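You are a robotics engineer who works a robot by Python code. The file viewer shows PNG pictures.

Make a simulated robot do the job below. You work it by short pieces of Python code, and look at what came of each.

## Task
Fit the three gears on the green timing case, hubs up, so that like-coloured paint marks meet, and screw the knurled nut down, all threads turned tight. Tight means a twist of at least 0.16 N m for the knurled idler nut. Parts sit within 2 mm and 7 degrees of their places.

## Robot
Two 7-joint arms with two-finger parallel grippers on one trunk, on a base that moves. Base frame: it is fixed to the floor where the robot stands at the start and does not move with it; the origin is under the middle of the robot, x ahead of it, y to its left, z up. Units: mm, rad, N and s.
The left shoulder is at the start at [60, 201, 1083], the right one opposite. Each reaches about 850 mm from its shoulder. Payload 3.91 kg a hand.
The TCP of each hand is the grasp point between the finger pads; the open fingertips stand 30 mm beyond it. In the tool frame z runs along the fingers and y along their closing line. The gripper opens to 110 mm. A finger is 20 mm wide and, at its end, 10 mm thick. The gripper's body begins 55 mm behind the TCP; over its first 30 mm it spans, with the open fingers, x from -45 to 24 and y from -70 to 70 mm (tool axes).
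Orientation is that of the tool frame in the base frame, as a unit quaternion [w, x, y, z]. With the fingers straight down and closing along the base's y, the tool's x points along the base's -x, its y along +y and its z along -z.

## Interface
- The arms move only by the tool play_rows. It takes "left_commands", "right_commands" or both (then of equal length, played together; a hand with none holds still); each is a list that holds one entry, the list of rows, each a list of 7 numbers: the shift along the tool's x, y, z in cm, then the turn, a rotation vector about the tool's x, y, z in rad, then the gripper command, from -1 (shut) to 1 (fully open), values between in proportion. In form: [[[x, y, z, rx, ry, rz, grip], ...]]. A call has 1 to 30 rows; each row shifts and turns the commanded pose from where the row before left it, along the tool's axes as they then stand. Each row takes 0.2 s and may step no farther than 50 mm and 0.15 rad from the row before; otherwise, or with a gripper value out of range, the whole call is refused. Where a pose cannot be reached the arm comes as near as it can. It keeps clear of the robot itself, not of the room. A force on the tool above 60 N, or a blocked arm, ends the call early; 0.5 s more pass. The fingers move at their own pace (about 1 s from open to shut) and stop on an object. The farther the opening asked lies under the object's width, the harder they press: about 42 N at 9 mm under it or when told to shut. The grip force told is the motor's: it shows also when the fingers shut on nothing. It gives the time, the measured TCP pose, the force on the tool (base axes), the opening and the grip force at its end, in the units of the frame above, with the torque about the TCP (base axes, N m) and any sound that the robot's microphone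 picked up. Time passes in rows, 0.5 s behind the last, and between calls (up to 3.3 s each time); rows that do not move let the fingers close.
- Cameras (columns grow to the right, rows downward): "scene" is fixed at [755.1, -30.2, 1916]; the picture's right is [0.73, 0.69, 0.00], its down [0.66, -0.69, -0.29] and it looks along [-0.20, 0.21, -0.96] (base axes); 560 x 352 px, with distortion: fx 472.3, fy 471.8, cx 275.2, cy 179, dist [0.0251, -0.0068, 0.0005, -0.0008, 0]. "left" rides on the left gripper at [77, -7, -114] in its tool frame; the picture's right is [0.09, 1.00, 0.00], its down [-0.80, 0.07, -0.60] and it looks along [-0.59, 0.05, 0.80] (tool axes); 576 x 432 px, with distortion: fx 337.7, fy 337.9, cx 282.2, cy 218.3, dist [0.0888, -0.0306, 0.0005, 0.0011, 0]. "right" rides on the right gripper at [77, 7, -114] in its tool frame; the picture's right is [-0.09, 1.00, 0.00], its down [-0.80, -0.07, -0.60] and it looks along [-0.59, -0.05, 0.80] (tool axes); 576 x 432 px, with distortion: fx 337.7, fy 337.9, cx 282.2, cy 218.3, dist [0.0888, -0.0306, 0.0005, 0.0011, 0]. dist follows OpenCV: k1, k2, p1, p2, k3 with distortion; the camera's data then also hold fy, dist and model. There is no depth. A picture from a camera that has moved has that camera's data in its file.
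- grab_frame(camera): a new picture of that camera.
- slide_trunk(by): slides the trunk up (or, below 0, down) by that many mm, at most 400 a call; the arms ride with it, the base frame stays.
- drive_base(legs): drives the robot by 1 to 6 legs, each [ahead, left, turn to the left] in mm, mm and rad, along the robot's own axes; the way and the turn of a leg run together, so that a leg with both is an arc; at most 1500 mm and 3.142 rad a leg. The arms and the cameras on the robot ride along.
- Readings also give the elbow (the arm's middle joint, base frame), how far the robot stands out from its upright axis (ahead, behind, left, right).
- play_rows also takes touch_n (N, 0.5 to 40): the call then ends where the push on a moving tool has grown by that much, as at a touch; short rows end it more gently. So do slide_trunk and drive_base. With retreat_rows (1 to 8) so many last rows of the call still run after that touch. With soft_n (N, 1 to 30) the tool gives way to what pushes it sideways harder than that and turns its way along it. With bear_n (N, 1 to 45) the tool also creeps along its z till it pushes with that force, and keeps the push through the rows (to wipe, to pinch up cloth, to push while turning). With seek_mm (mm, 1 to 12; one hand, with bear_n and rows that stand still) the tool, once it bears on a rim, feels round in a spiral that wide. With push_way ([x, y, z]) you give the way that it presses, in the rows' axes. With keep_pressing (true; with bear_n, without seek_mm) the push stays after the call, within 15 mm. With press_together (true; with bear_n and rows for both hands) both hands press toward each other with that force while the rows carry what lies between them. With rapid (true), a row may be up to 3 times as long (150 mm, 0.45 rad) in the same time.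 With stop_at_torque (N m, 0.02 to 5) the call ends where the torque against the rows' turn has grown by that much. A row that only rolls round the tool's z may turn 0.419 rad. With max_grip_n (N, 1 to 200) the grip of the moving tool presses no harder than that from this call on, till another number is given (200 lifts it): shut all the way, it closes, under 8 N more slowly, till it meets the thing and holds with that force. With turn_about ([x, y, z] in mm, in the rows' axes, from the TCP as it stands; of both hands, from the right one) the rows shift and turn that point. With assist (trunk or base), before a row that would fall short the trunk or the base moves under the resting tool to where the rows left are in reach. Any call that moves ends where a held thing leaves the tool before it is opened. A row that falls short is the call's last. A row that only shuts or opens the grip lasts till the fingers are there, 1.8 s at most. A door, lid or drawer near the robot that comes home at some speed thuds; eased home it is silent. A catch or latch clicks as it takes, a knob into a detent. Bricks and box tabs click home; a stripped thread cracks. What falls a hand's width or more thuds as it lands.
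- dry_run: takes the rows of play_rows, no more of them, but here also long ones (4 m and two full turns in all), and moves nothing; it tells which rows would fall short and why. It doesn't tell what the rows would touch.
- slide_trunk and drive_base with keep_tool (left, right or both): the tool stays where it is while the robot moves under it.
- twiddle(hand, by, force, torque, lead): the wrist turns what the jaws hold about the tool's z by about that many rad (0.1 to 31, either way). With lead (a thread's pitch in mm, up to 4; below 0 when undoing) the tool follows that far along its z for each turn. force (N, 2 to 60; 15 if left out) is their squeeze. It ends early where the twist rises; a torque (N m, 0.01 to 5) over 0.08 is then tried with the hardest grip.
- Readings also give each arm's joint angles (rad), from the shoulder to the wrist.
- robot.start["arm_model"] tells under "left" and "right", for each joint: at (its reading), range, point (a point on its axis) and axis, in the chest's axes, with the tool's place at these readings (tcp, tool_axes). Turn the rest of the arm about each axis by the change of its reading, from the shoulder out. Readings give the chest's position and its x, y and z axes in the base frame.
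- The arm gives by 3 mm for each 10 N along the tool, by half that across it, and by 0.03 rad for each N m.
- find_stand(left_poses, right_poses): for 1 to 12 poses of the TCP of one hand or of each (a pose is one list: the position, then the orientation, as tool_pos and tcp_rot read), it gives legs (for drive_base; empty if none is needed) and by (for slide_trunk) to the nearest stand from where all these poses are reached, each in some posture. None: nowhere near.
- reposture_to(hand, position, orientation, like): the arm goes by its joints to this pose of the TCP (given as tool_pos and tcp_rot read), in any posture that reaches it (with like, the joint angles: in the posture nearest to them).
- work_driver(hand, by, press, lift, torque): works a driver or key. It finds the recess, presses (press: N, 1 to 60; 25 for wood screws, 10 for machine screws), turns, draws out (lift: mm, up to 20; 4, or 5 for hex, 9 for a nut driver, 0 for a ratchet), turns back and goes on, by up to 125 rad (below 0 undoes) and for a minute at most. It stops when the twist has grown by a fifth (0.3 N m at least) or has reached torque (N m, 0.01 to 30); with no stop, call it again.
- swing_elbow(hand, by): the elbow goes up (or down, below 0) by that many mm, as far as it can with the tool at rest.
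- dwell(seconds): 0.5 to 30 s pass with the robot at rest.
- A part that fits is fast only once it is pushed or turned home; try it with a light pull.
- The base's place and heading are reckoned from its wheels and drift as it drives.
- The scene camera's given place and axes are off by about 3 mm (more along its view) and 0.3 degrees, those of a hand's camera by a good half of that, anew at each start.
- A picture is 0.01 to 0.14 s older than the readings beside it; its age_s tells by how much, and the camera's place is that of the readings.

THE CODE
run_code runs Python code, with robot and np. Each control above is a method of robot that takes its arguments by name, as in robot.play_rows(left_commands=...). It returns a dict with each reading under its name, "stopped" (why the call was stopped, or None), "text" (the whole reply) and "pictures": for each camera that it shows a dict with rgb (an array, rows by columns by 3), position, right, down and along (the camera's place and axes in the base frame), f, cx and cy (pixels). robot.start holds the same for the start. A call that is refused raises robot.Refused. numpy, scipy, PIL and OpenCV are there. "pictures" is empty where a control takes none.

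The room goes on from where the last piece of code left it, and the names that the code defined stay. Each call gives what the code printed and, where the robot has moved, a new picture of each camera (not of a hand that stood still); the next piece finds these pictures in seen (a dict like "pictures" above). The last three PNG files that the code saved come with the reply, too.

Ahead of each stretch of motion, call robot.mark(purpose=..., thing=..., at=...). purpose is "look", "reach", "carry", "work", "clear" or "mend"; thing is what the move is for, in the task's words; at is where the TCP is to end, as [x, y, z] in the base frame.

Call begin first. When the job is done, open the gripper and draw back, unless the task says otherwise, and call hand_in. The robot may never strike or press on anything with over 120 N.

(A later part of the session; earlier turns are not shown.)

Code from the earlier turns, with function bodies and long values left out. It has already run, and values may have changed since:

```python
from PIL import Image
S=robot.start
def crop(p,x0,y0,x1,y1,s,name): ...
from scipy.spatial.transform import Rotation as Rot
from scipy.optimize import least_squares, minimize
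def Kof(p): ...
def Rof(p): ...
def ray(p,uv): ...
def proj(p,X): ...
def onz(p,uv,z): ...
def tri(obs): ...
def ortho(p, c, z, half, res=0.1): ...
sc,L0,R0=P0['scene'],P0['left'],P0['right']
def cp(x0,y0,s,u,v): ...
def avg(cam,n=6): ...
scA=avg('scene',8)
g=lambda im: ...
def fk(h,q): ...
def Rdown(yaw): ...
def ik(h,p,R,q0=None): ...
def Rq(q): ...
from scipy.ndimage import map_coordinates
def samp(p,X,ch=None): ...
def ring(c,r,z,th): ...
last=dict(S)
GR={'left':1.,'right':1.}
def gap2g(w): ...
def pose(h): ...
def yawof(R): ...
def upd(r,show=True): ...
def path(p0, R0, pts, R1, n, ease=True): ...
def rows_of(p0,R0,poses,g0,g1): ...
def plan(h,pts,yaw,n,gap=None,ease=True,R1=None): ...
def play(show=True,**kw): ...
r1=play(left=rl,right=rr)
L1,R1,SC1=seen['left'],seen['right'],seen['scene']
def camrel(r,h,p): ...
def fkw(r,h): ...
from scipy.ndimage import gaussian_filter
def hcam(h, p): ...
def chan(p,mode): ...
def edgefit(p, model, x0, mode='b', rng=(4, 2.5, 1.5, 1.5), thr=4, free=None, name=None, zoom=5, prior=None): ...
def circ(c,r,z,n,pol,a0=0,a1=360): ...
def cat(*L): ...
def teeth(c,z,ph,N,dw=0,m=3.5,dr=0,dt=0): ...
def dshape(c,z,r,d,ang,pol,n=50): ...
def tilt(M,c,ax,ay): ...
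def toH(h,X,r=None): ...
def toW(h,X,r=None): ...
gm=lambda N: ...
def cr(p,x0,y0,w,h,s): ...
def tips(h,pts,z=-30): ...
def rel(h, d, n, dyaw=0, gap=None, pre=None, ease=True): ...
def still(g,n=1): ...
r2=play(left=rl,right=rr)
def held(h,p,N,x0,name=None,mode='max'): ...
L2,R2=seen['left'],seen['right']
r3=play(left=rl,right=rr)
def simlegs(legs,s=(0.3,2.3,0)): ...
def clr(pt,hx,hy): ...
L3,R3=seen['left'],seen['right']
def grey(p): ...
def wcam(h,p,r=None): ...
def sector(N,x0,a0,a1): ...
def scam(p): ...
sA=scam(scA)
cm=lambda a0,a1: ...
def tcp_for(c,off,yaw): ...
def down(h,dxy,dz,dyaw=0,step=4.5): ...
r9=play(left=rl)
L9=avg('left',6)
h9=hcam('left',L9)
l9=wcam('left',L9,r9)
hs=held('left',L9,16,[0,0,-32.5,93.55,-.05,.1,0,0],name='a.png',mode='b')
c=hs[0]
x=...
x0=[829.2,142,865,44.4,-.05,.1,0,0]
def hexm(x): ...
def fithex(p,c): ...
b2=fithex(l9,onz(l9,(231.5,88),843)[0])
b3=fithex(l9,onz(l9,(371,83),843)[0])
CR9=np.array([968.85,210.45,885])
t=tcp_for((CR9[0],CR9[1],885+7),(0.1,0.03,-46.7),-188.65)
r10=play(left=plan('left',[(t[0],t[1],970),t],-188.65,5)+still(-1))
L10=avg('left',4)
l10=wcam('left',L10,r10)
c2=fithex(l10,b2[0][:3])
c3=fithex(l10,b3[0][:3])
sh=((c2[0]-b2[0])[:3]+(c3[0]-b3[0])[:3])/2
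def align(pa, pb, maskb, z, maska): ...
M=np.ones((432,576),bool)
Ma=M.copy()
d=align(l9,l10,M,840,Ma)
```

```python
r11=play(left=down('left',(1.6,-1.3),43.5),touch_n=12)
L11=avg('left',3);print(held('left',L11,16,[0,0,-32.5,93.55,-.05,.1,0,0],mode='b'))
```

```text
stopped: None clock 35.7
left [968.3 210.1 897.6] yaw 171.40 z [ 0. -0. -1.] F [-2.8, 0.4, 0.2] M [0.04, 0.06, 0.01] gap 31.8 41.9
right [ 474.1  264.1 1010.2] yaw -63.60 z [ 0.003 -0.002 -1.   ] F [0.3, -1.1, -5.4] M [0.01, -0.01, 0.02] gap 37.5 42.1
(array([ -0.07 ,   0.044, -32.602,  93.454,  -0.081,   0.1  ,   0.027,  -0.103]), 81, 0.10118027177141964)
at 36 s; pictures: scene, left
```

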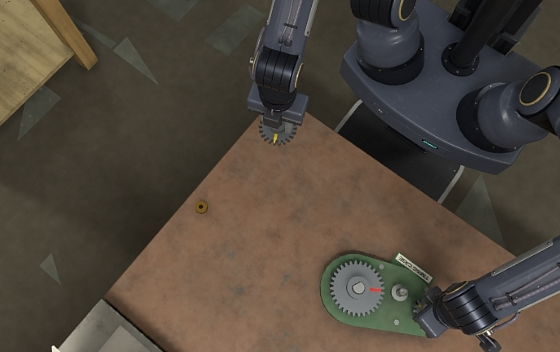

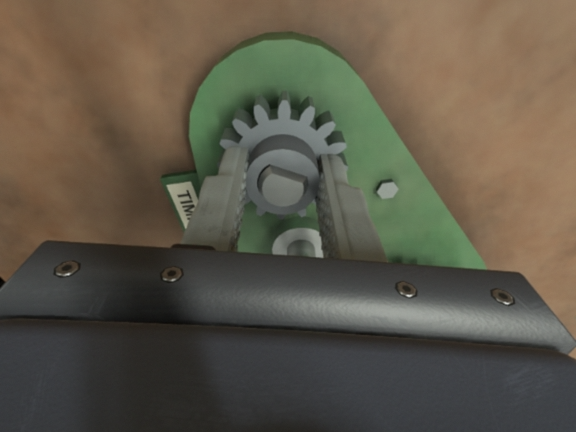

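```python
gO=gap2g(50)
p,R=pose('left'); Rl=Rdown(np.radians(178))@Rot.from_euler('y',np.radians(-20)).as_matrix(); print(Rl[:,2])
ps=path(p,R,[(p[0],p[1],990),(p[0],p[1],1000),(1075,200,1000)],Rl,8)
rv=Rot.from_matrix(Rl@R.T).as_rotvec()
ps=[(q,Rot.from_rotvec(rv*a).as_matrix()@R) for (q,_),a in zip(ps,[0,0,.1,.3,.55,.78,.93,1])]
rl=still(gO)+rows_of(p,R,ps,gO,gO)
for i in range(4,9): rl[i][6]=gap2g(50+(i-3)*8)
t=tcp_for((903.3,201.5,894+8),(-0.3,0,-46.7),-0.25)
rr=still(-1)+plan('right',[(800,230,1010),(t[0],t[1],1010),t],-0.25,16)+still(-1)
rl+=still(rl[-1][6],len(rr)-len(rl))
print(robot.dry_run(left_commands=[rl],right_commands=[rr])['text'])
robot.mark(purpose='clear',thing='the small gear',at=[1075,200,1000])
play(left=rl[:1],show=False)
robot.mark(purpose='carry',thing='the idler gear onto its stud (the left hand draws back)',at=[903.5,201.5,898])
r12=play(left=rl[1:],right=rr[1:]);print(last['right_joint angles'])
```

```text
[-0.342  0.012 -0.94 ]
every row is in reach
stopped: None clock 41.2
left [1075.2  202.1  999.3] yaw 178.14 z [-0.342  0.011 -0.94 ] F [-0.2, -0.3, 0.6] M [-0.05, -0.03, -0.01] gap 89.9 0.0
right [906.5 200.9 946.9] yaw -0.34 z [-0.002 -0.002 -1.   ] F [0.8, -0.4, -5.3] M [-0.01, -0.02, 0.01] gap 37.5 42.0
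[-0.607, 1.319, 0.323, 0.806, -0.593, 1.335, -0.492]
at 41 s; pictures: scene, right, left
```

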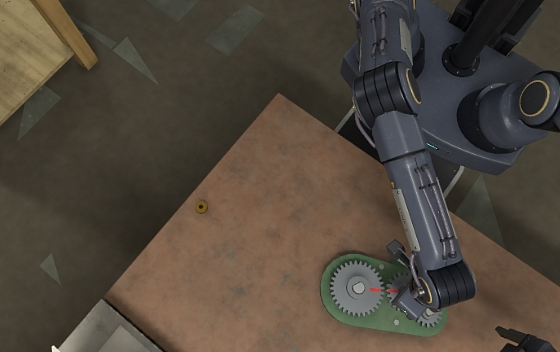

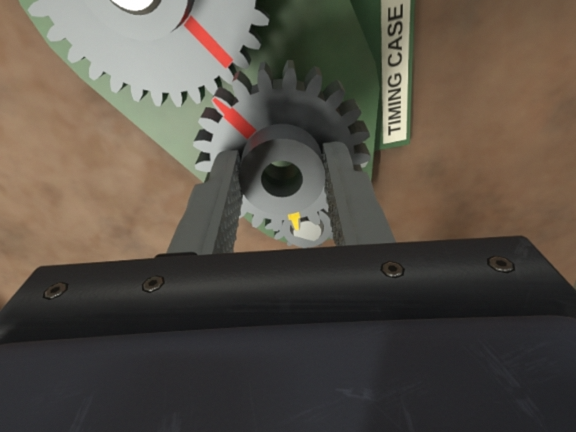

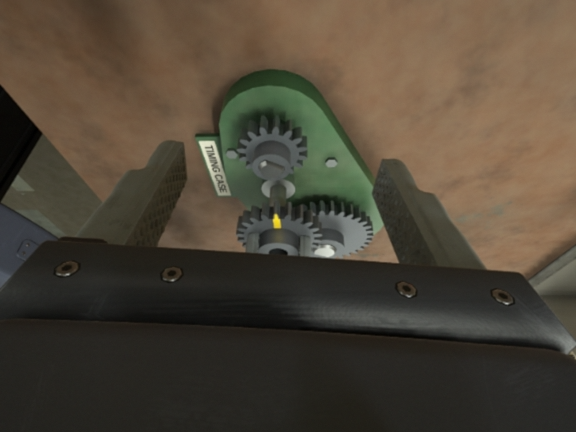

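```python
R12=avg('right',4); L12=avg('left',4); h12=hcam('right',R12); l12=wcam('left',L12,r12)
hi=held('right',R12,22,[-.3,0,-32.7,22.7,-.05,.1,0,0]);print('idler',hi)
x0=[*toH('right',(829.2,142,865)),44.4+.34,-.05,.1,0,0];print(x0)
xb=edgefit(h12,sector(32,x0,-85,35),x0,free=[0,1,2,3,4],rng=(5,3,2,1.5,1),mode='b',name='a.png',zoom=4);print('big',xb)
c=toH('right',(969.6,208.8,885));xc=edgefit(h12,lambda x:dshape(x[:2],x[2],x[3],x[4],x[5],1),[c[0],c[1],xb[0][2]+20,9.1,5.8,-24],free=[0,1],rng=(4,2,1,1));print('crank top',c,xc)
x0=[969.6,208.8,865,186.2+11.25,-.05,.1,0,0];xs=edgefit(l12,sector(16,x0,-120,120),x0,free=[0,1,3],rng=(3,2,1,1),name='b.png',zoom=10);print('small',xs)
x0=[906,201,914.2,6.0,-.05,.1,0,0];print('idler from left',edgefit(l12,sector(22,x0,-20,100),x0,free=[0,1,3],rng=(3,2,1,1),mode='max'))
print('collar from left',edgefit(l12,lambda x:cat(cm(50,130)(x),cm(-130,-50)(x)),[903.4,201.5,851,18],free=[0,1],rng=(3,2,1,1)))
a=complex(*xb[0][:2]);b=complex(*xc[0][:2]);print(abs(b-a),np.degrees(np.angle(b-a)))
KS=(74.08+59.56j)/(140.6+66.67j); s=a+(b-a)*KS;print('stud in hand',s,'red dir',np.degrees(np.angle(a-s)),'yellow dir',np.degrees(np.angle(b-s)))
```

```text
idler (array([ -0.287,  -0.089, -32.733,  22.748,  -0.113,   0.1  ,   0.095,  -0.015]), 134, 0.09863156289596106)
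[np.float64(-76.78163330203367), np.float64(-59.19817272010011), np.float64(-82.17217980602214), 44.74, -0.05, 0.1, 0, 0]
big (array([-75.263, -57.147, -80.48 ,  44.56 ,  -0.145,   0.1  ,   0.   ,   0.   ]), 111, 0.10097536869232811)
crank top [ 63.175   8.402 -61.757] (array([ 65.684,  10.785, -60.48 ,   9.1  ,   5.8  , -24.   ]), 64, 0.10188931201976155)
small (array([965.813, 209.968, 865.   , 197.736,  -0.05 ,   0.1  ,   0.   ,   0.   ]), 114, 0.10104637101225802)
idler from left (array([902.371, 199.68 , 914.2  ,   6.102,  -0.05 ,   0.1  ,   0.   ,   0.   ]), 73, 0.09788810784347356)
collar from left (array([898.801, 202.54 , 851.   ,  18.   ]), 120, 0.29639013500126565)
156.46318809347133 25.73263707375624
stud in hand (-1.1558004760259308+3.2116192652963065j) red dir -140.83770115545434 yellow dir 6.464072595009478
at 41 s; pictures: a.png, b.png
```

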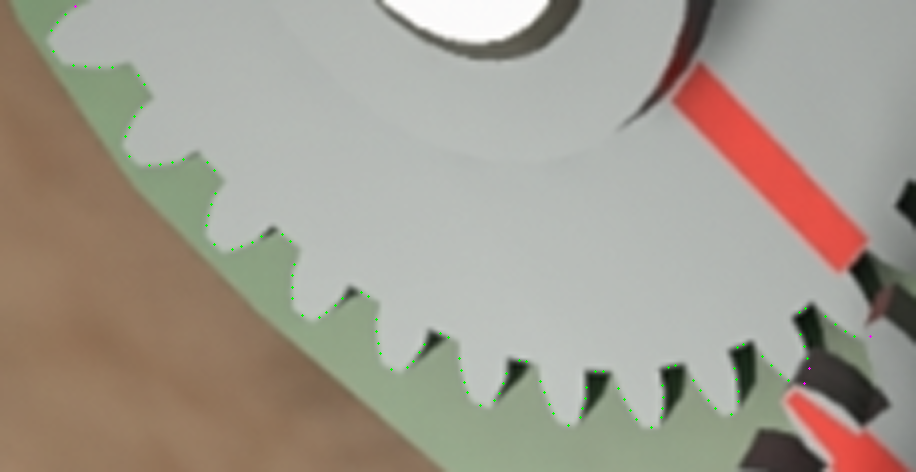

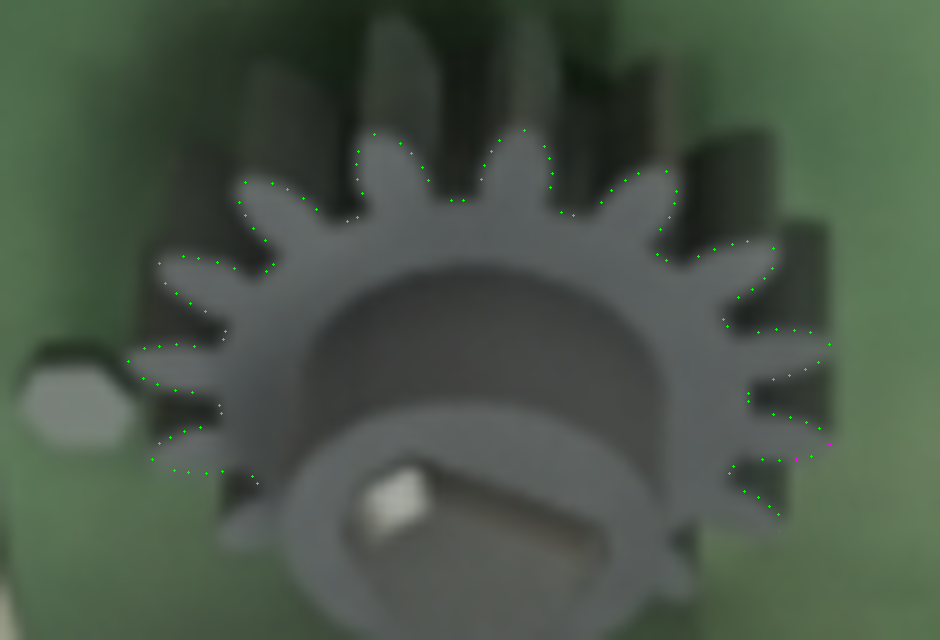

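```python
r13=play(right=down('right',(-1.15,3.0),50.5),touch_n=12)
R13=avg('right',4);h13=hcam('right',R13)
hi=held('right',R13,22,[-.3,0,-32.7,22.7,-.05,.1,0,0]);print('idler',hi)
x0=[-74.1,-60,-32.7-(last['right_tool_pos'][2]-899),44.56,-.05,.1,0,0]
print('big',edgefit(h13,sector(32,x0,-60,15),x0,free=[0,1,2,3,4],rng=(5,3,2,1.5,1),mode='b'))
crop(R13,130,20,430,260,4,'a.png')
```

```text
stopped: None clock 43.9
left [1075.3  202.4  999.5] yaw 178.14 z [-0.342  0.011 -0.94 ] F [0.2, 0.7, 0.1] M [0.0, 0.02, -0.01] gap 89.9 0.1
right [904.3 201.2 898.6] yaw -0.34 z [-0.    -0.002 -1.   ] F [2.1, 1.2, -1.2] M [0.11, -0.03, -0.01] gap 37.5 42.3
idler (array([ -0.431,  -0.056, -32.369,  22.828,  -0.106,   0.1  ,   0.223,   0.007]), 158, 0.11446341107676317)
big (array([-73.787, -60.386, -32.922,  44.566,  -0.139,   0.1  ,   0.   ,   0.   ]), 72, 0.09888018021240116)
at 44 s; pictures: scene, right, a.png
```

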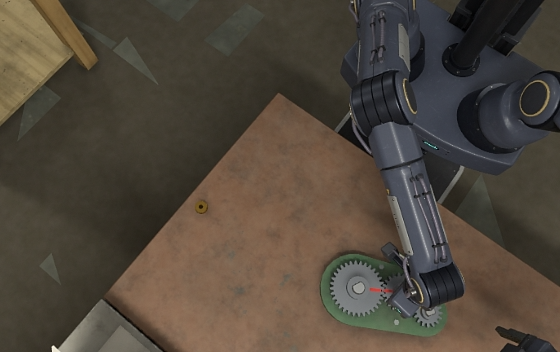

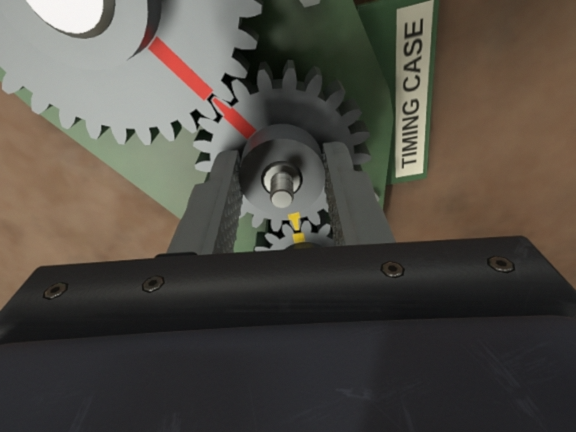

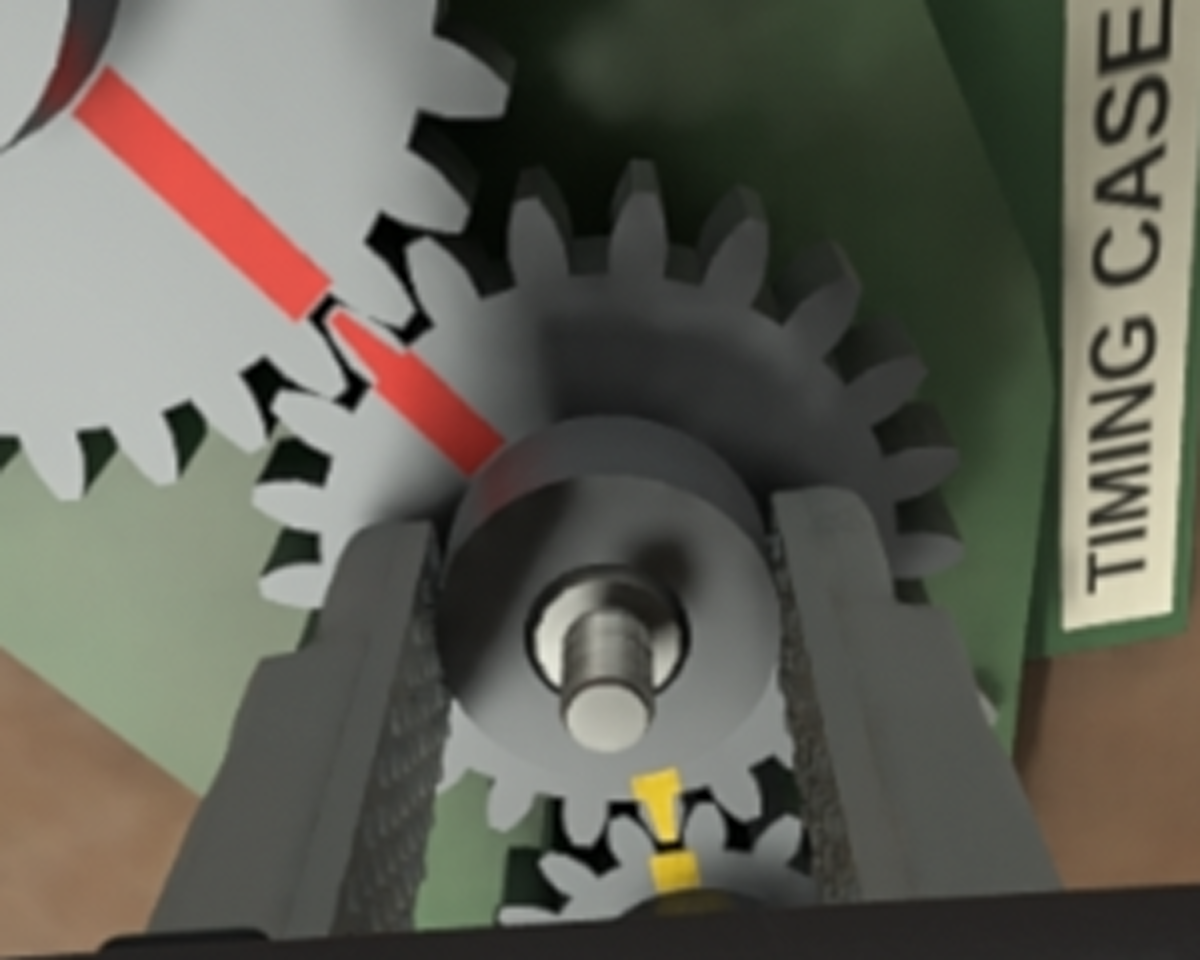

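```python
st=edgefit(h13,cm(0,360),[-.4,-.1,-3.5,4,],free=[1,2,3],rng=(3,2,1,1));print('stud top',st)
crop(R13,255,155,310,215,16,'a.png')
NUT=onz(sA,cp(180,130,6,126,460),828)[0];print(NUT)
gO=gap2g(52)
p,R=pose('right')
ps=path(p,R,[(p[0],p[1],1030),(p[0],p[1],980),(NUT[0],NUT[1],980),(NUT[0],NUT[1],895)],Rdown(np.radians(-60)),17)
rr=rows_of(p,R,ps,gO,gO)+still(gO)
print(np.array([q for q,_ in ps[:5]]));print(robot.dry_run(right_commands=[rr])['text'])
robot.mark(purpose='clear',thing='the idler gear',at=[903,201,960])
play(right=still(gO),show=False)
robot.mark(purpose='reach',thing='the knurled nut',at=[float(NUT[0]),float(NUT[1]),850])
r14=play(right=rr)
```

```text
stud top (array([-0.4  , -0.119, -0.458,  4.021]), 60, 0.09210571895015753)
[442.16   34.044 828.   ]
[[904.243 201.179 914.172]
 [903.174 200.793 936.555]
 [894.842 197.779 963.148]
 [868.3   188.179 979.669]
 [833.37  175.545 984.247]]
every row is in reach
stopped: None clock 49.8
left [1074.8  201.9  999.6] yaw 178.14 z [-0.342  0.011 -0.94 ] F [0.0, 0.0, -0.7] M [-0.02, -0.02, 0.03] gap 89.9 0.1
right [441.6  36.5 892.7] yaw -60.10 z [-0.001  0.003 -1.   ] F [-0.7, -0.4, -0.6] M [-0.02, 0.0, -0.01] gap 52.4 0.2
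at 50 s; pictures: scene, right, a.png
```

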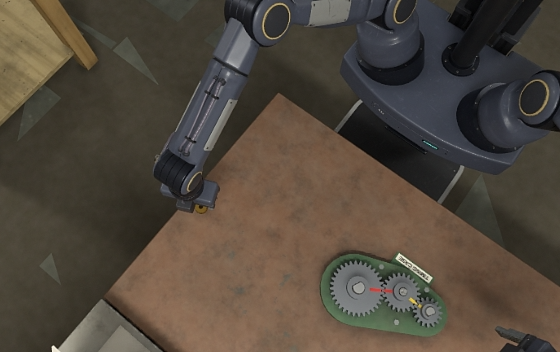

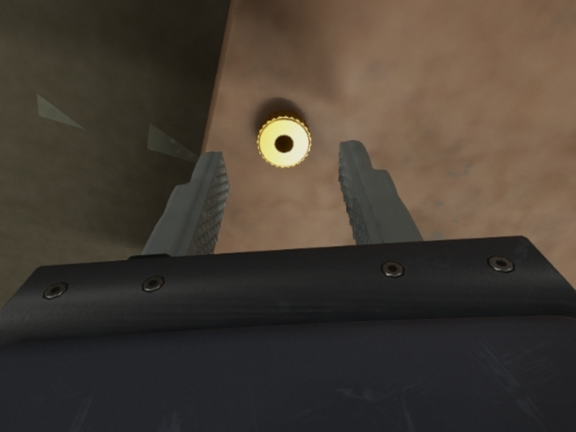

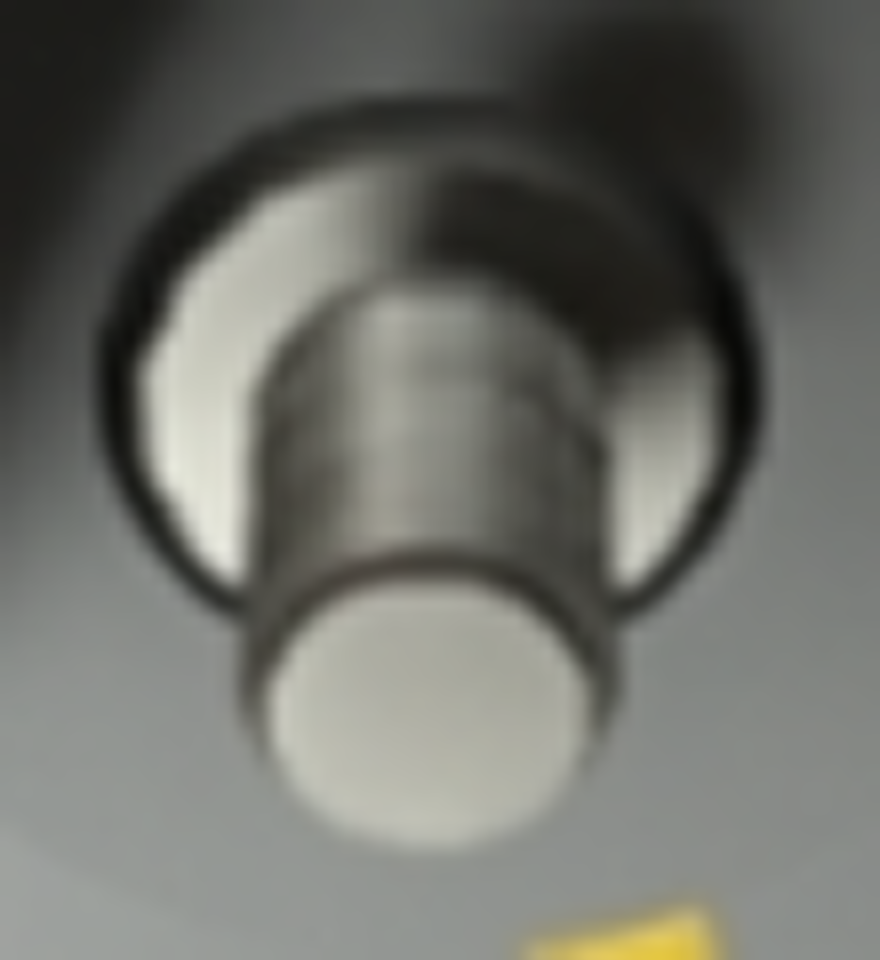

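```python
R14=avg('right',4);h14=hcam('right',R14);w14=wcam('right',R14,r14)
views={'L0':wcam('left',L0,S),'R0':wcam('right',R0,S),'R3':wcam('right',R3,r3),'sc':scA}
ob=[]
for k,p in views.items():
    x=edgefit(p,lambda x:circ(x[:2],x[3],x[2],30,-1),[443,41,828,4.5],free=[0,1,3],mode='r',rng=(2.5,1.5,1,1));print(k,x);ob.append((p,proj(p,x[0][:3])[0]))
print(tri(ob))
x=edgefit(w14,lambda x:circ(x[:2],x[3],x[2],30,-1),[*onz(w14,(284.5,143.5),828)[0],4.5],free=[0,1,3],mode='r');print(x,toH('right',x[0][:3]))
Image.fromarray(np.hstack([cr(R14,245,95,80,80,9),cr(R3,490,155,80,80,9)])).save('a.png')
L14=avg('left',4);crop(L14,190,60,400,260,5,'b.png')
```

```text
L0 (array([445.912,  38.591, 828.   ,   4.698]), 30, 0.05001246282864738)
R0 (array([443.446,  42.203, 828.   ,   4.883]), 30, 0.03496092838275069)
R3 (array([443.693,  44.417, 828.   ,   5.129]), 30, 0.0193448058021494)
sc (array([443.819,  41.33 , 828.   ,   4.874]), 30, 0.0842222961425701)
(array([443.515,  41.104, 831.09 ]), [array([ 0.6, -1. ]), array([-0.3,  1. ]), array([-1. ,  0.8]), array([-0.4, -0.3])])
(array([444.291,  33.194, 828.   ,   5.227]), 30, 0.10105721571161856) [  4.384   0.638 -64.689]
at 50 s; pictures: a.png, b.png
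```

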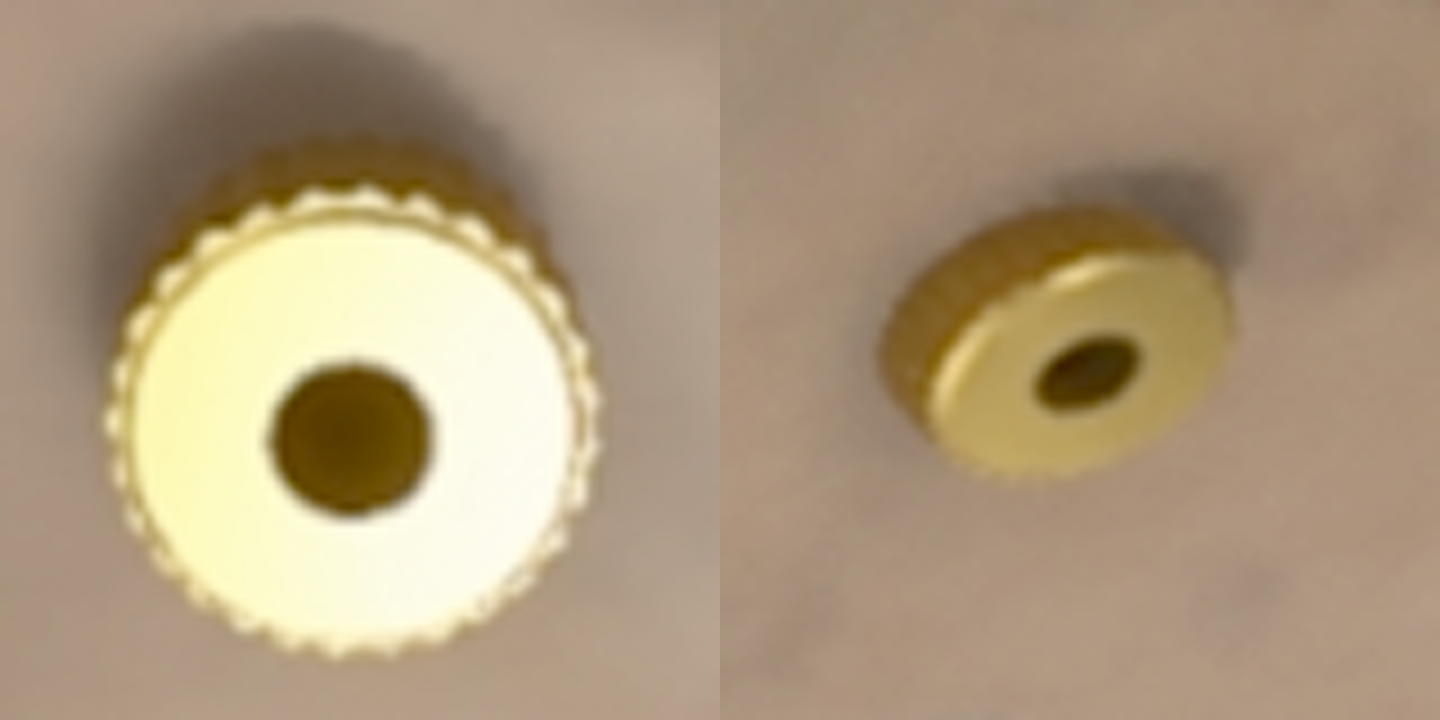

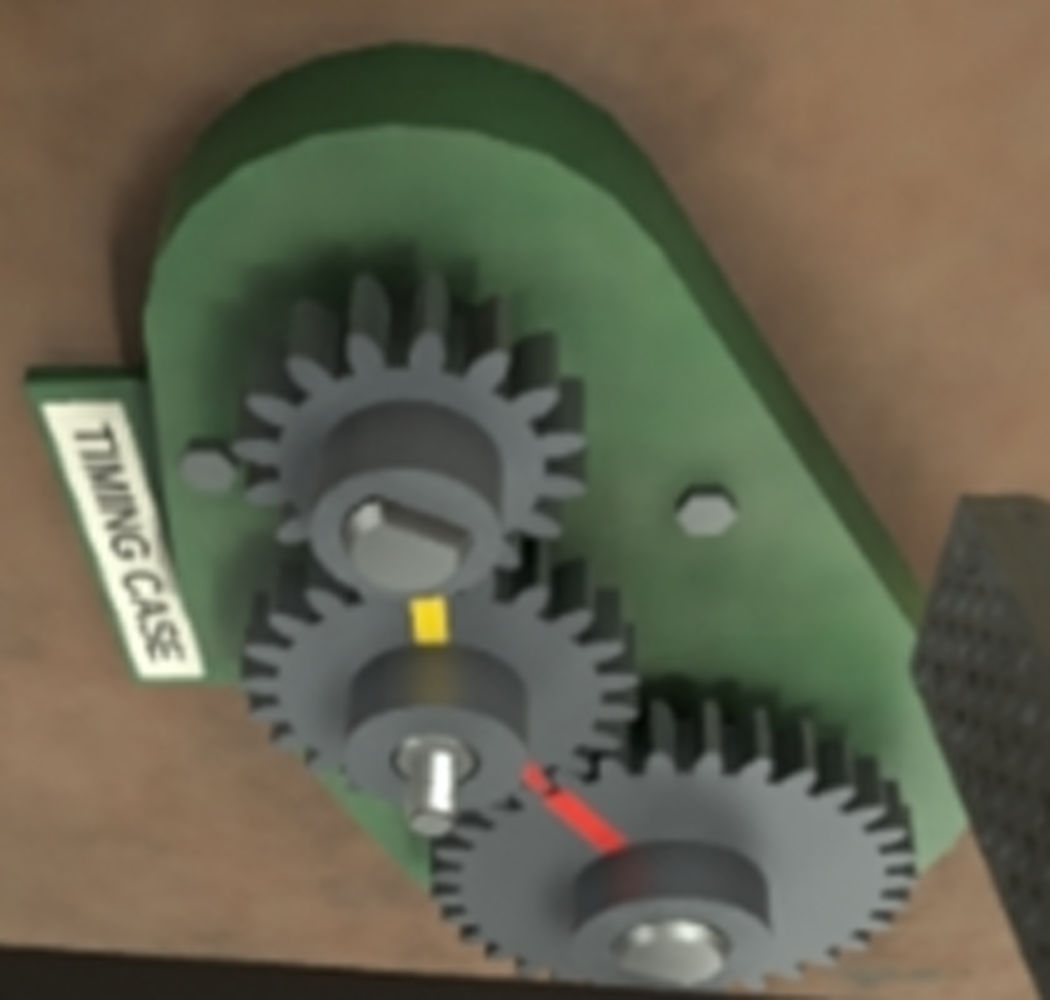

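```python
for r,h,p in ((r14,'right',R14),(r13,'right',R13),(r12,'right',R12),(r2,'right',R2),(r1,'right',R1)):
    Rr=Rq(r[h+'_tcp_rot']);print(r[h+'_tool_pos'],p['position']-Rr@np.array([77,7,-114]),fkw(r,h)[0])
for z in (-61.5,-62.5,-63.5):
    x=edgefit(h14,lambda x:circ(x[:2],x[3],x[2],30,-1),[*onz(h14,(284,143.5),z)[0],5],free=[0,1,3],mode='r')[0]
    k=onz(h14,[cp(245,95,9,*a) for a in [(105,418),(601,405),(365,185),(340,659)]],z-1)
    ro=(k[1,1]-k[0,1])/2
    d=ray(h14,cp(245,95,9,350,135))[0]; zb=h14['position'][2]+d[2]*(x[0]-ro-h14['position'][0])/d[0]
    print(x,'ro',ro,'knurl cx',(k[2,0]+k[3,0])/2,'bottom',zb)
```

```text
[441.6, 36.5, 892.7] [439.531  36.271 891.585] [440.929  37.011 893.864]
[904.3, 201.2, 898.6] [902.656 201.81  897.115] [904.004 204.08  899.421]
[906.5, 200.9, 946.9] [904.528 199.711 946.061] [905.389 201.46  946.014]
[618.2, -86.2, 865.4] [615.282 -85.88  863.751] [615.205 -85.662 865.609]
[616.0, -85.5, 924.7] [615.406 -88.272 924.009] [613.748 -86.678 924.52 ]
[  2.97    0.746 -61.5     5.134] ro 15.20774105157989 knurl cx 2.9848831402620704 bottom -71.55481554441803
[  3.412   0.707 -62.5     5.164] ro 15.29390389039904 knurl cx 3.427007124059582 bottom -72.60733507223176
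[  3.858   0.677 -63.5     5.192] ro 15.38006672921819 knurl cx 3.8691311078571005 bottom -73.6701067630305
at 50 s; pictures: none, as the robot has not moved
```

```python
r15=play(right=rel('right',(3.5,.7,-41.3),4,pre=(3.5,.7,-12))+still(GR['right'])+still(-1))
R15=avg('right',4);h15=hcam('right',R15)
print(edgefit(h15,lambda x:circ(x[:2],x[3],x[2],30,-1),[0,0,-21.4,5.17],free=[0,1,3],mode='r'))
Image.fromarray(cr(R15,225,110,115,115,9)).save('a.png')
```

```text
stopped: None clock 52.1
left [1074.8  201.9  999.6] yaw 178.14 z [-0.342  0.011 -0.94 ] F [0.2, 0.9, 0.3] M [0.01, 0.04, 0.02] gap 89.9 0.0
right [444.4  32.8 851.3] yaw -60.16 z [ 0.     0.004 -1.   ] F [0.2, 0.3, 0.4] M [0.01, 0.01, 0.01] gap 28.5 41.6
(array([ -0.834,  -0.174, -21.4  ,   5.241]), 30, 0.011063846250772199)
at 52 s; pictures: scene, right, a.png
```

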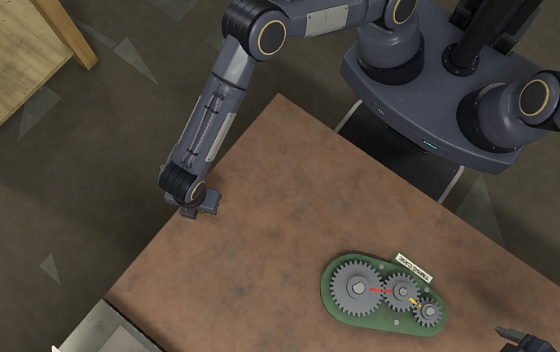

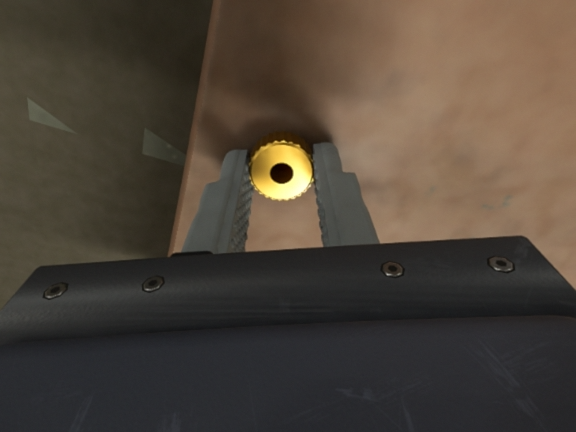

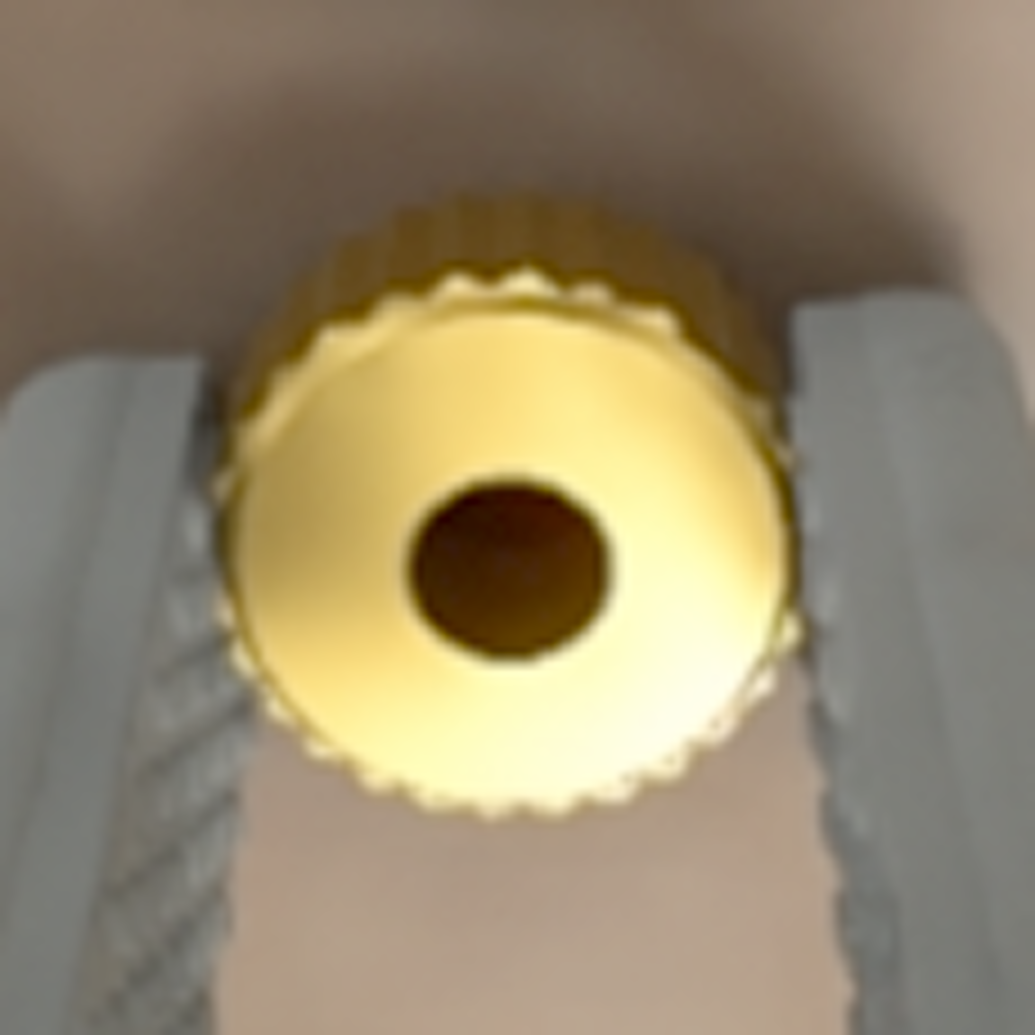

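```python
for z in (-21.4,-22.4): 
    k=onz(h15,[cp(225,110,9,525,268),cp(225,110,9,497,818)],z);print(z,k[1,0]-k[0,0],k[:,0].mean())
robot.mark(purpose='carry',thing='the knurled nut onto the idler stud',at=[904,202,925])
p,R=pose('right'); t=np.array([904.3,202,938.])
r16=play(right=plan('right',[(p[0],p[1],990),(t[0]-60,t[1]-20,990),(t[0],t[1],990),t],0,17)+still(-1))
R16=avg('right',4);h16=hcam('right',R16)
print('nut',edgefit(h16,lambda x:circ(x[:2],x[3],x[2],30,-1),[-.8,0,-21.4,5.17],free=[0,1,3],mode='r'))
x0=[*toH('right',(903.5,202,865)),22.8,-.1,.1,0,0]
xi=edgefit(h16,sector(22,x0,80,280),x0,free=[0,1,2,3,4],rng=(5,3,2,1.5,1),mode='max',name='a.png',zoom=6);print('idler',xi)
x0=[*toH('right',(829.2,142,865)),44.4,-.05,.1,0,0]
print('big',edgefit(h16,sector(32,x0,-85,15),x0,free=[0,1,2,3,4],rng=(5,3,2,1.5,1),mode='b'))
L16=avg('left',3);crop(L16,220,170,340,265,9,'b.png')
```

```text
-21.4 30.668938853213803 -1.4448126762051317
-22.4 30.895445048584648 -0.9011997713026645
stopped: None clock 56.7
left [1075.4  202.   999.4] yaw 178.14 z [-0.342  0.011 -0.94 ] F [-0.4, -0.3, -0.6] M [0.03, -0.01, 0.01] gap 89.9 0.0
right [902.1 203.8 937.7] yaw 0.11 z [ 0.    -0.002 -1.   ] F [0.4, -0.5, -1.4] M [-0.01, -0.01, 0.0] gap 28.5 42.2
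nut (array([ -0.829,  -0.172, -21.4  ,   5.3  ]), 28, 0.0066921264234442255)
idler (array([  2.358,  -0.86 , -70.98 ,  22.196,  -0.092,   0.1  ,   0.   ,   0.   ]), 133, 0.10142818596161854)
big (array([-71.502, -60.407, -71.584,  44.102,  -0.162,   0.1  ,   0.   ,   0.   ]), 98, 0.09942985829456)
at 57 s; pictures: scene, right, a.png, b.png
```

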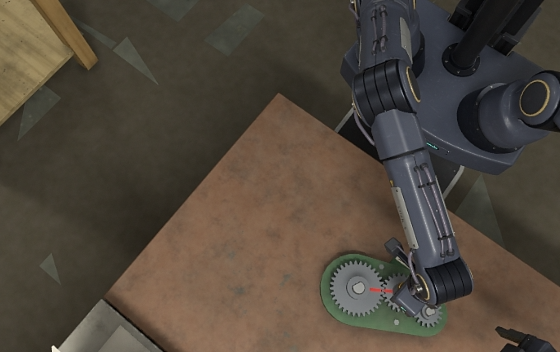

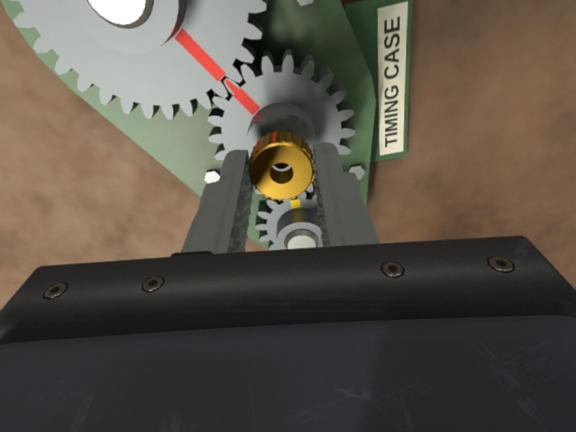

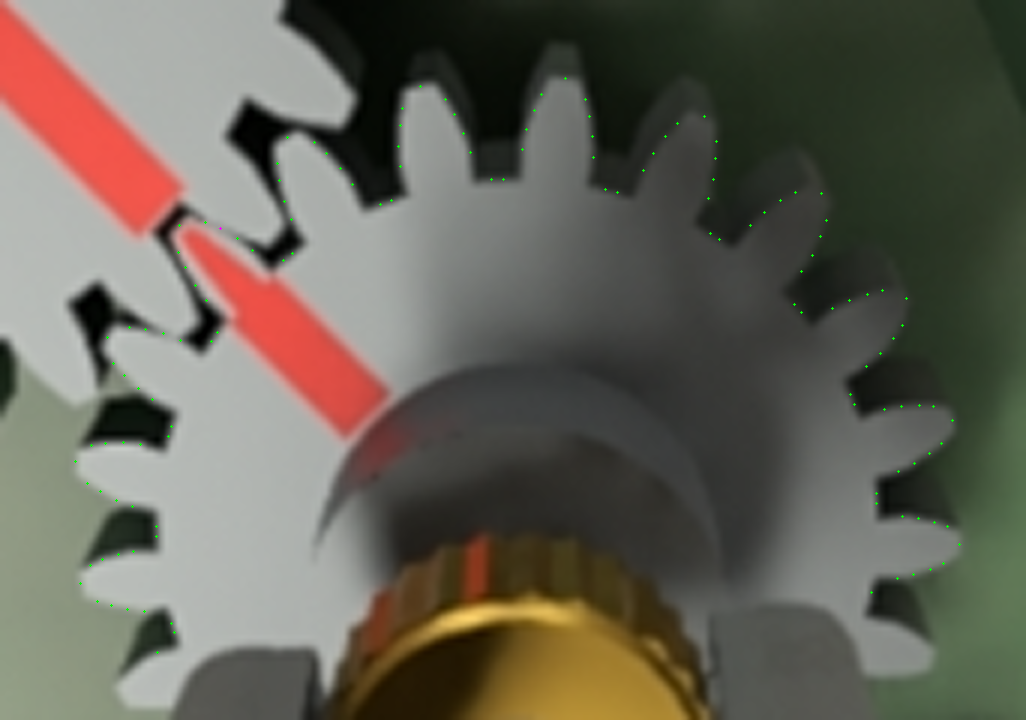

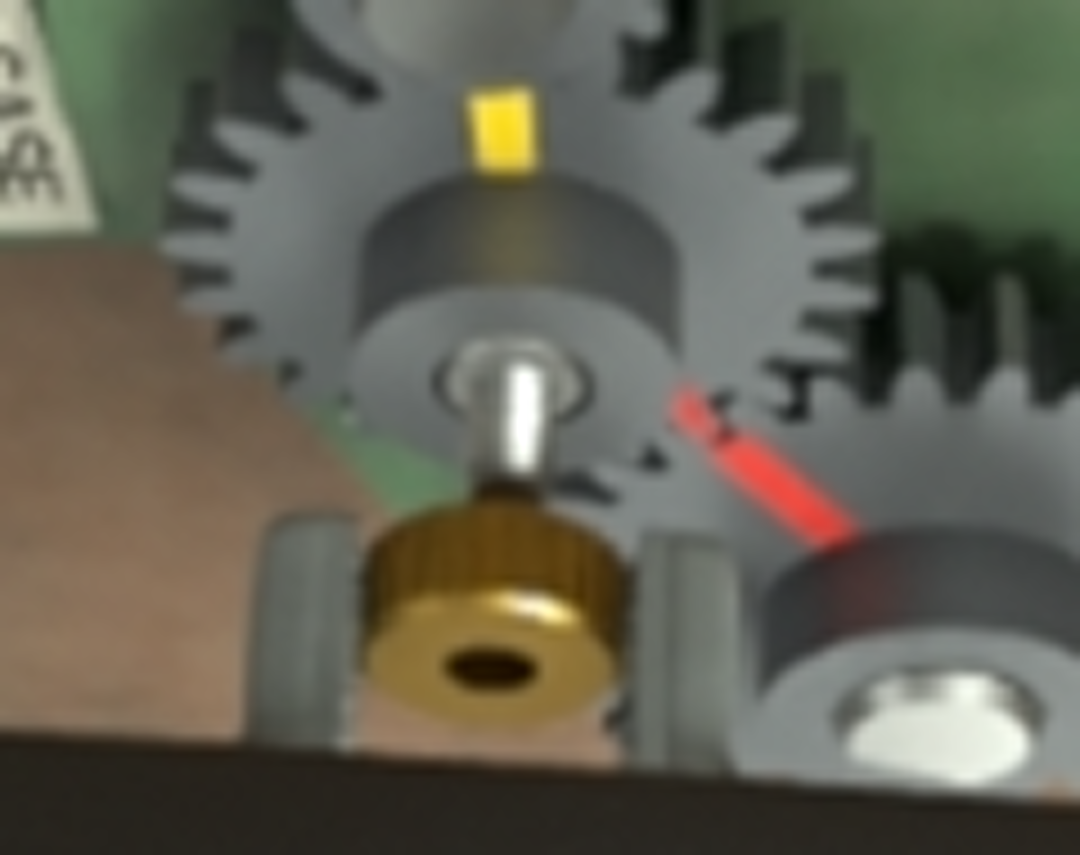

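```python
l14=wcam('left',L14,r12); l16=wcam('left',L16,r12)
x0=[899.5,202.6,865,22.4,-.1,.1,0,0]
xl=edgefit(l14,lambda x:cat(sector(22,x0,30,130)(x),sector(22,x0,-110,-30)(x)),x0,free=[0,1,3],rng=(2,1.5,1),mode='b');print(xl)
hb=edgefit(l14,cm(0,360),[xl[0][0],xl[0][1],897,4],free=[1,2],rng=(2,1.5,1),mode='b',name='a.png',zoom=20);print('stud top',hb)
nl=edgefit(l16,lambda x:circ(x[:2],x[3],x[2],30,-1),[*onz(l16,cp(220,170,9,491,668),914)[0],5.2],free=[0,1],mode='r',rng=(1.5,1));uvl=proj(l16,nl[0][:3])[0]
def shifted(p,d): q=dict(p);q['position']=p['position']-np.array(d);return q
w16=wcam('right',R16,r16); ci=toW('right',xi[0][:3])
X,e=tri([(shifted(l16,xl[0][:3]),uvl),(shifted(w16,ci),proj(h16,[-.829,-.172,-21.4])[0])]);print(X,e,'nut in hand',toH('right',X+ci))
```

```text
(array([898.8  , 202.506, 865.   ,  22.307,  -0.1  ,   0.1  ,   0.   ,   0.   ]), 119, 0.18393060023524851)
stud top (array([898.8  , 202.836, 896.932,   4.   ]), 60, 0.09974363738181319)
[-4.392  1.024 51.772] [array([0.1, 0. ]), array([ 0.3, -0. ])] nut in hand [ -2.032   0.069 -19.206]
at 57 s; pictures: a.png
```

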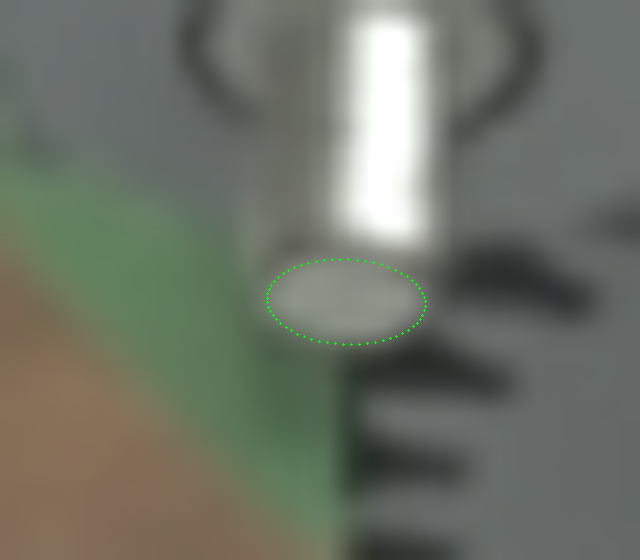

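```python
rows=rel('right',(4.4,-.9,-4),2)+[[0,0,.12,0,0,0,-1]]*14
r17=play(right=rows,touch_n=4)
def nutstate(name='a.png',guess=None):
    Rn=avg('right',3);hn=hcam('right',Rn);Ln=avg('left',3);ln=wcam('left',Ln,r12)
    yw=yawof(pose('right')[1])
    x0=[*toH('right',(904,202.5,866.3)),22.3-yw,-.1,.1,0,0]
    xi=edgefit(hn,sector(22,x0,110,250),x0,free=[0,1,2,3,4],rng=(5,3,2,1.5,1),mode='max');print('idler in hand',xi)
    Image.fromarray(np.hstack([cr(Ln,235,180,85,85,8),cr(Rn,197,70,170,170,4)])).save(name)
    return Rn,Ln,hn,ln,xi[0]
Rn,Ln,hn,ln,xi=nutstate()
nr=edgefit(hn,lambda x:circ(x[:2],x[3],x[2],30,-1),[-2,0,-19.2,5.2],free=[0,1],mode='r');print(nr)
```

```text
stopped: stopped in row 9 (right hand): the force on the tool changed by as much as was asked; the commanded pose now lies on the row's line, as far along as the tool got clock 59.0
left [1075.4  202.   999.4] yaw 178.14 z [-0.342  0.011 -0.94 ] F [0.0, 0.5, 0.3] M [-0.03, 0.02, -0.01] gap 89.9 0.0
right [906.6 202.5 928.6] yaw -0.00 z [-0.006  0.    -1.   ] F [-1.8, 0.7, 0.5] M [0.03, 0.04, -0.02] gap 28.5 42.2
idler in hand (array([ -2.621,  -0.116, -63.253,  22.184,  -0.102,   0.1  ,   0.   ,   0.   ]), 91, 0.10506360295079992)
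(array([ -2.052,  -0.047, -19.2  ,   5.2  ]), 28, 0.07643821053722885)
at 59 s; pictures: scene, right, a.png
```

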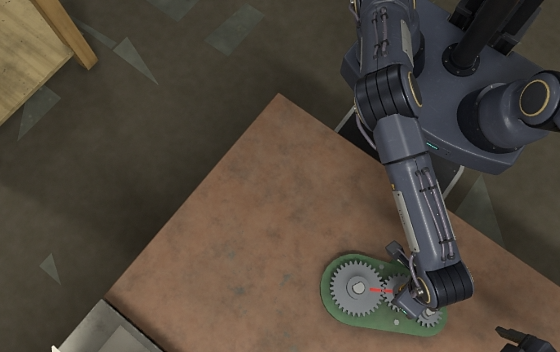

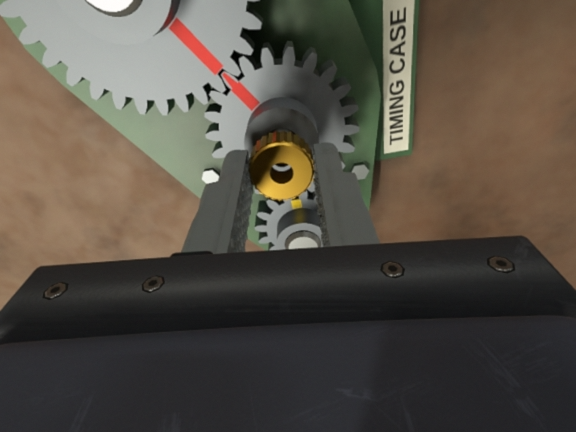

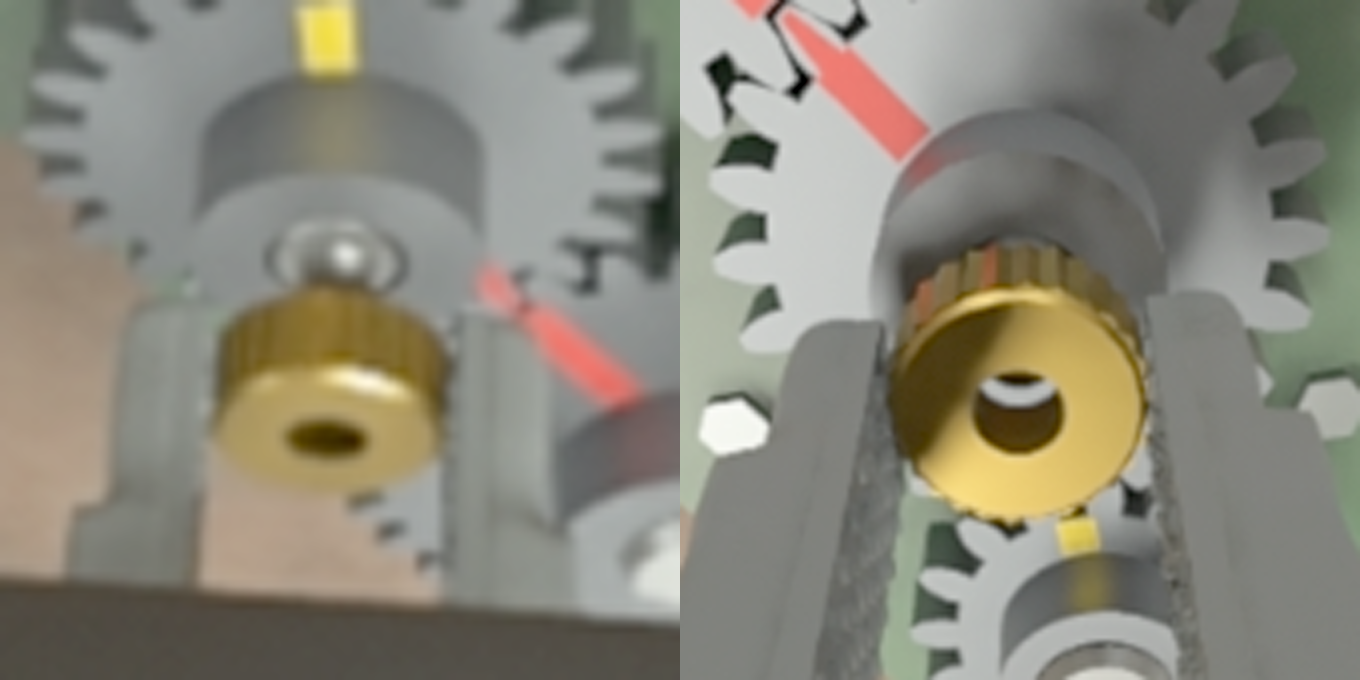

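```python
print('stud edge',edgefit(hn,lambda x:circ(x[:2],x[3],x[2],20,-1,-35,35),[-2.5,0,-31.25,4.1],free=[0],mode='b',rng=(2,1.5,1)))
print('bore low edge',edgefit(hn,lambda x:circ(x[:2],x[3],x[2],20,1,-40,40),[-2.05,0,-31.2,5.25],free=[2],mode='b',rng=(2,1.5,1)))
def nutpos(Rn,ln,hn,xi,zg):
    nr=edgefit(hn,lambda x:circ(x[:2],x[3],x[2],30,-1),[xi[0],xi[1],xi[2]+zg,5.2],free=[0,1],mode='r')
    nl=edgefit(ln,lambda x:circ(x[:2],x[3],x[2],30,-1),[xl[0][0],xl[0][1]+.3,865+zg,5.2],free=[0,1],mode='r',rng=(2,1.5,1))
    ci=toW('right',xi[:3]);X,e=tri([(shifted(ln,xl[0][:3]),proj(ln,nl[0][:3])[0]),(shifted(wcam('right',Rn),ci),proj(hn,nr[0][:3])[0])]);print('nut top vs idler',X,e,'in hand',toH('right',X+ci));return X
nutpos(Rn,ln,hn,xi,44)
Image.fromarray(cr(Rn,262,153,40,40,20)).save('a.png')
```

```text
stud edge (array([ -3.049,   0.   , -31.25 ,   4.1  ]), 20, 0.1000220655438342)
bore low edge (array([ -2.05 ,   0.   , -30.777,   5.25 ]), 20, 0.0980703351047692)
nut top vs idler [ 0.826  0.224 44.059] [array([0.2, 0. ]), array([ 0.3, -0. ])] in hand [ -2.059   0.108 -19.19 ]
at 59 s; pictures: a.png
```

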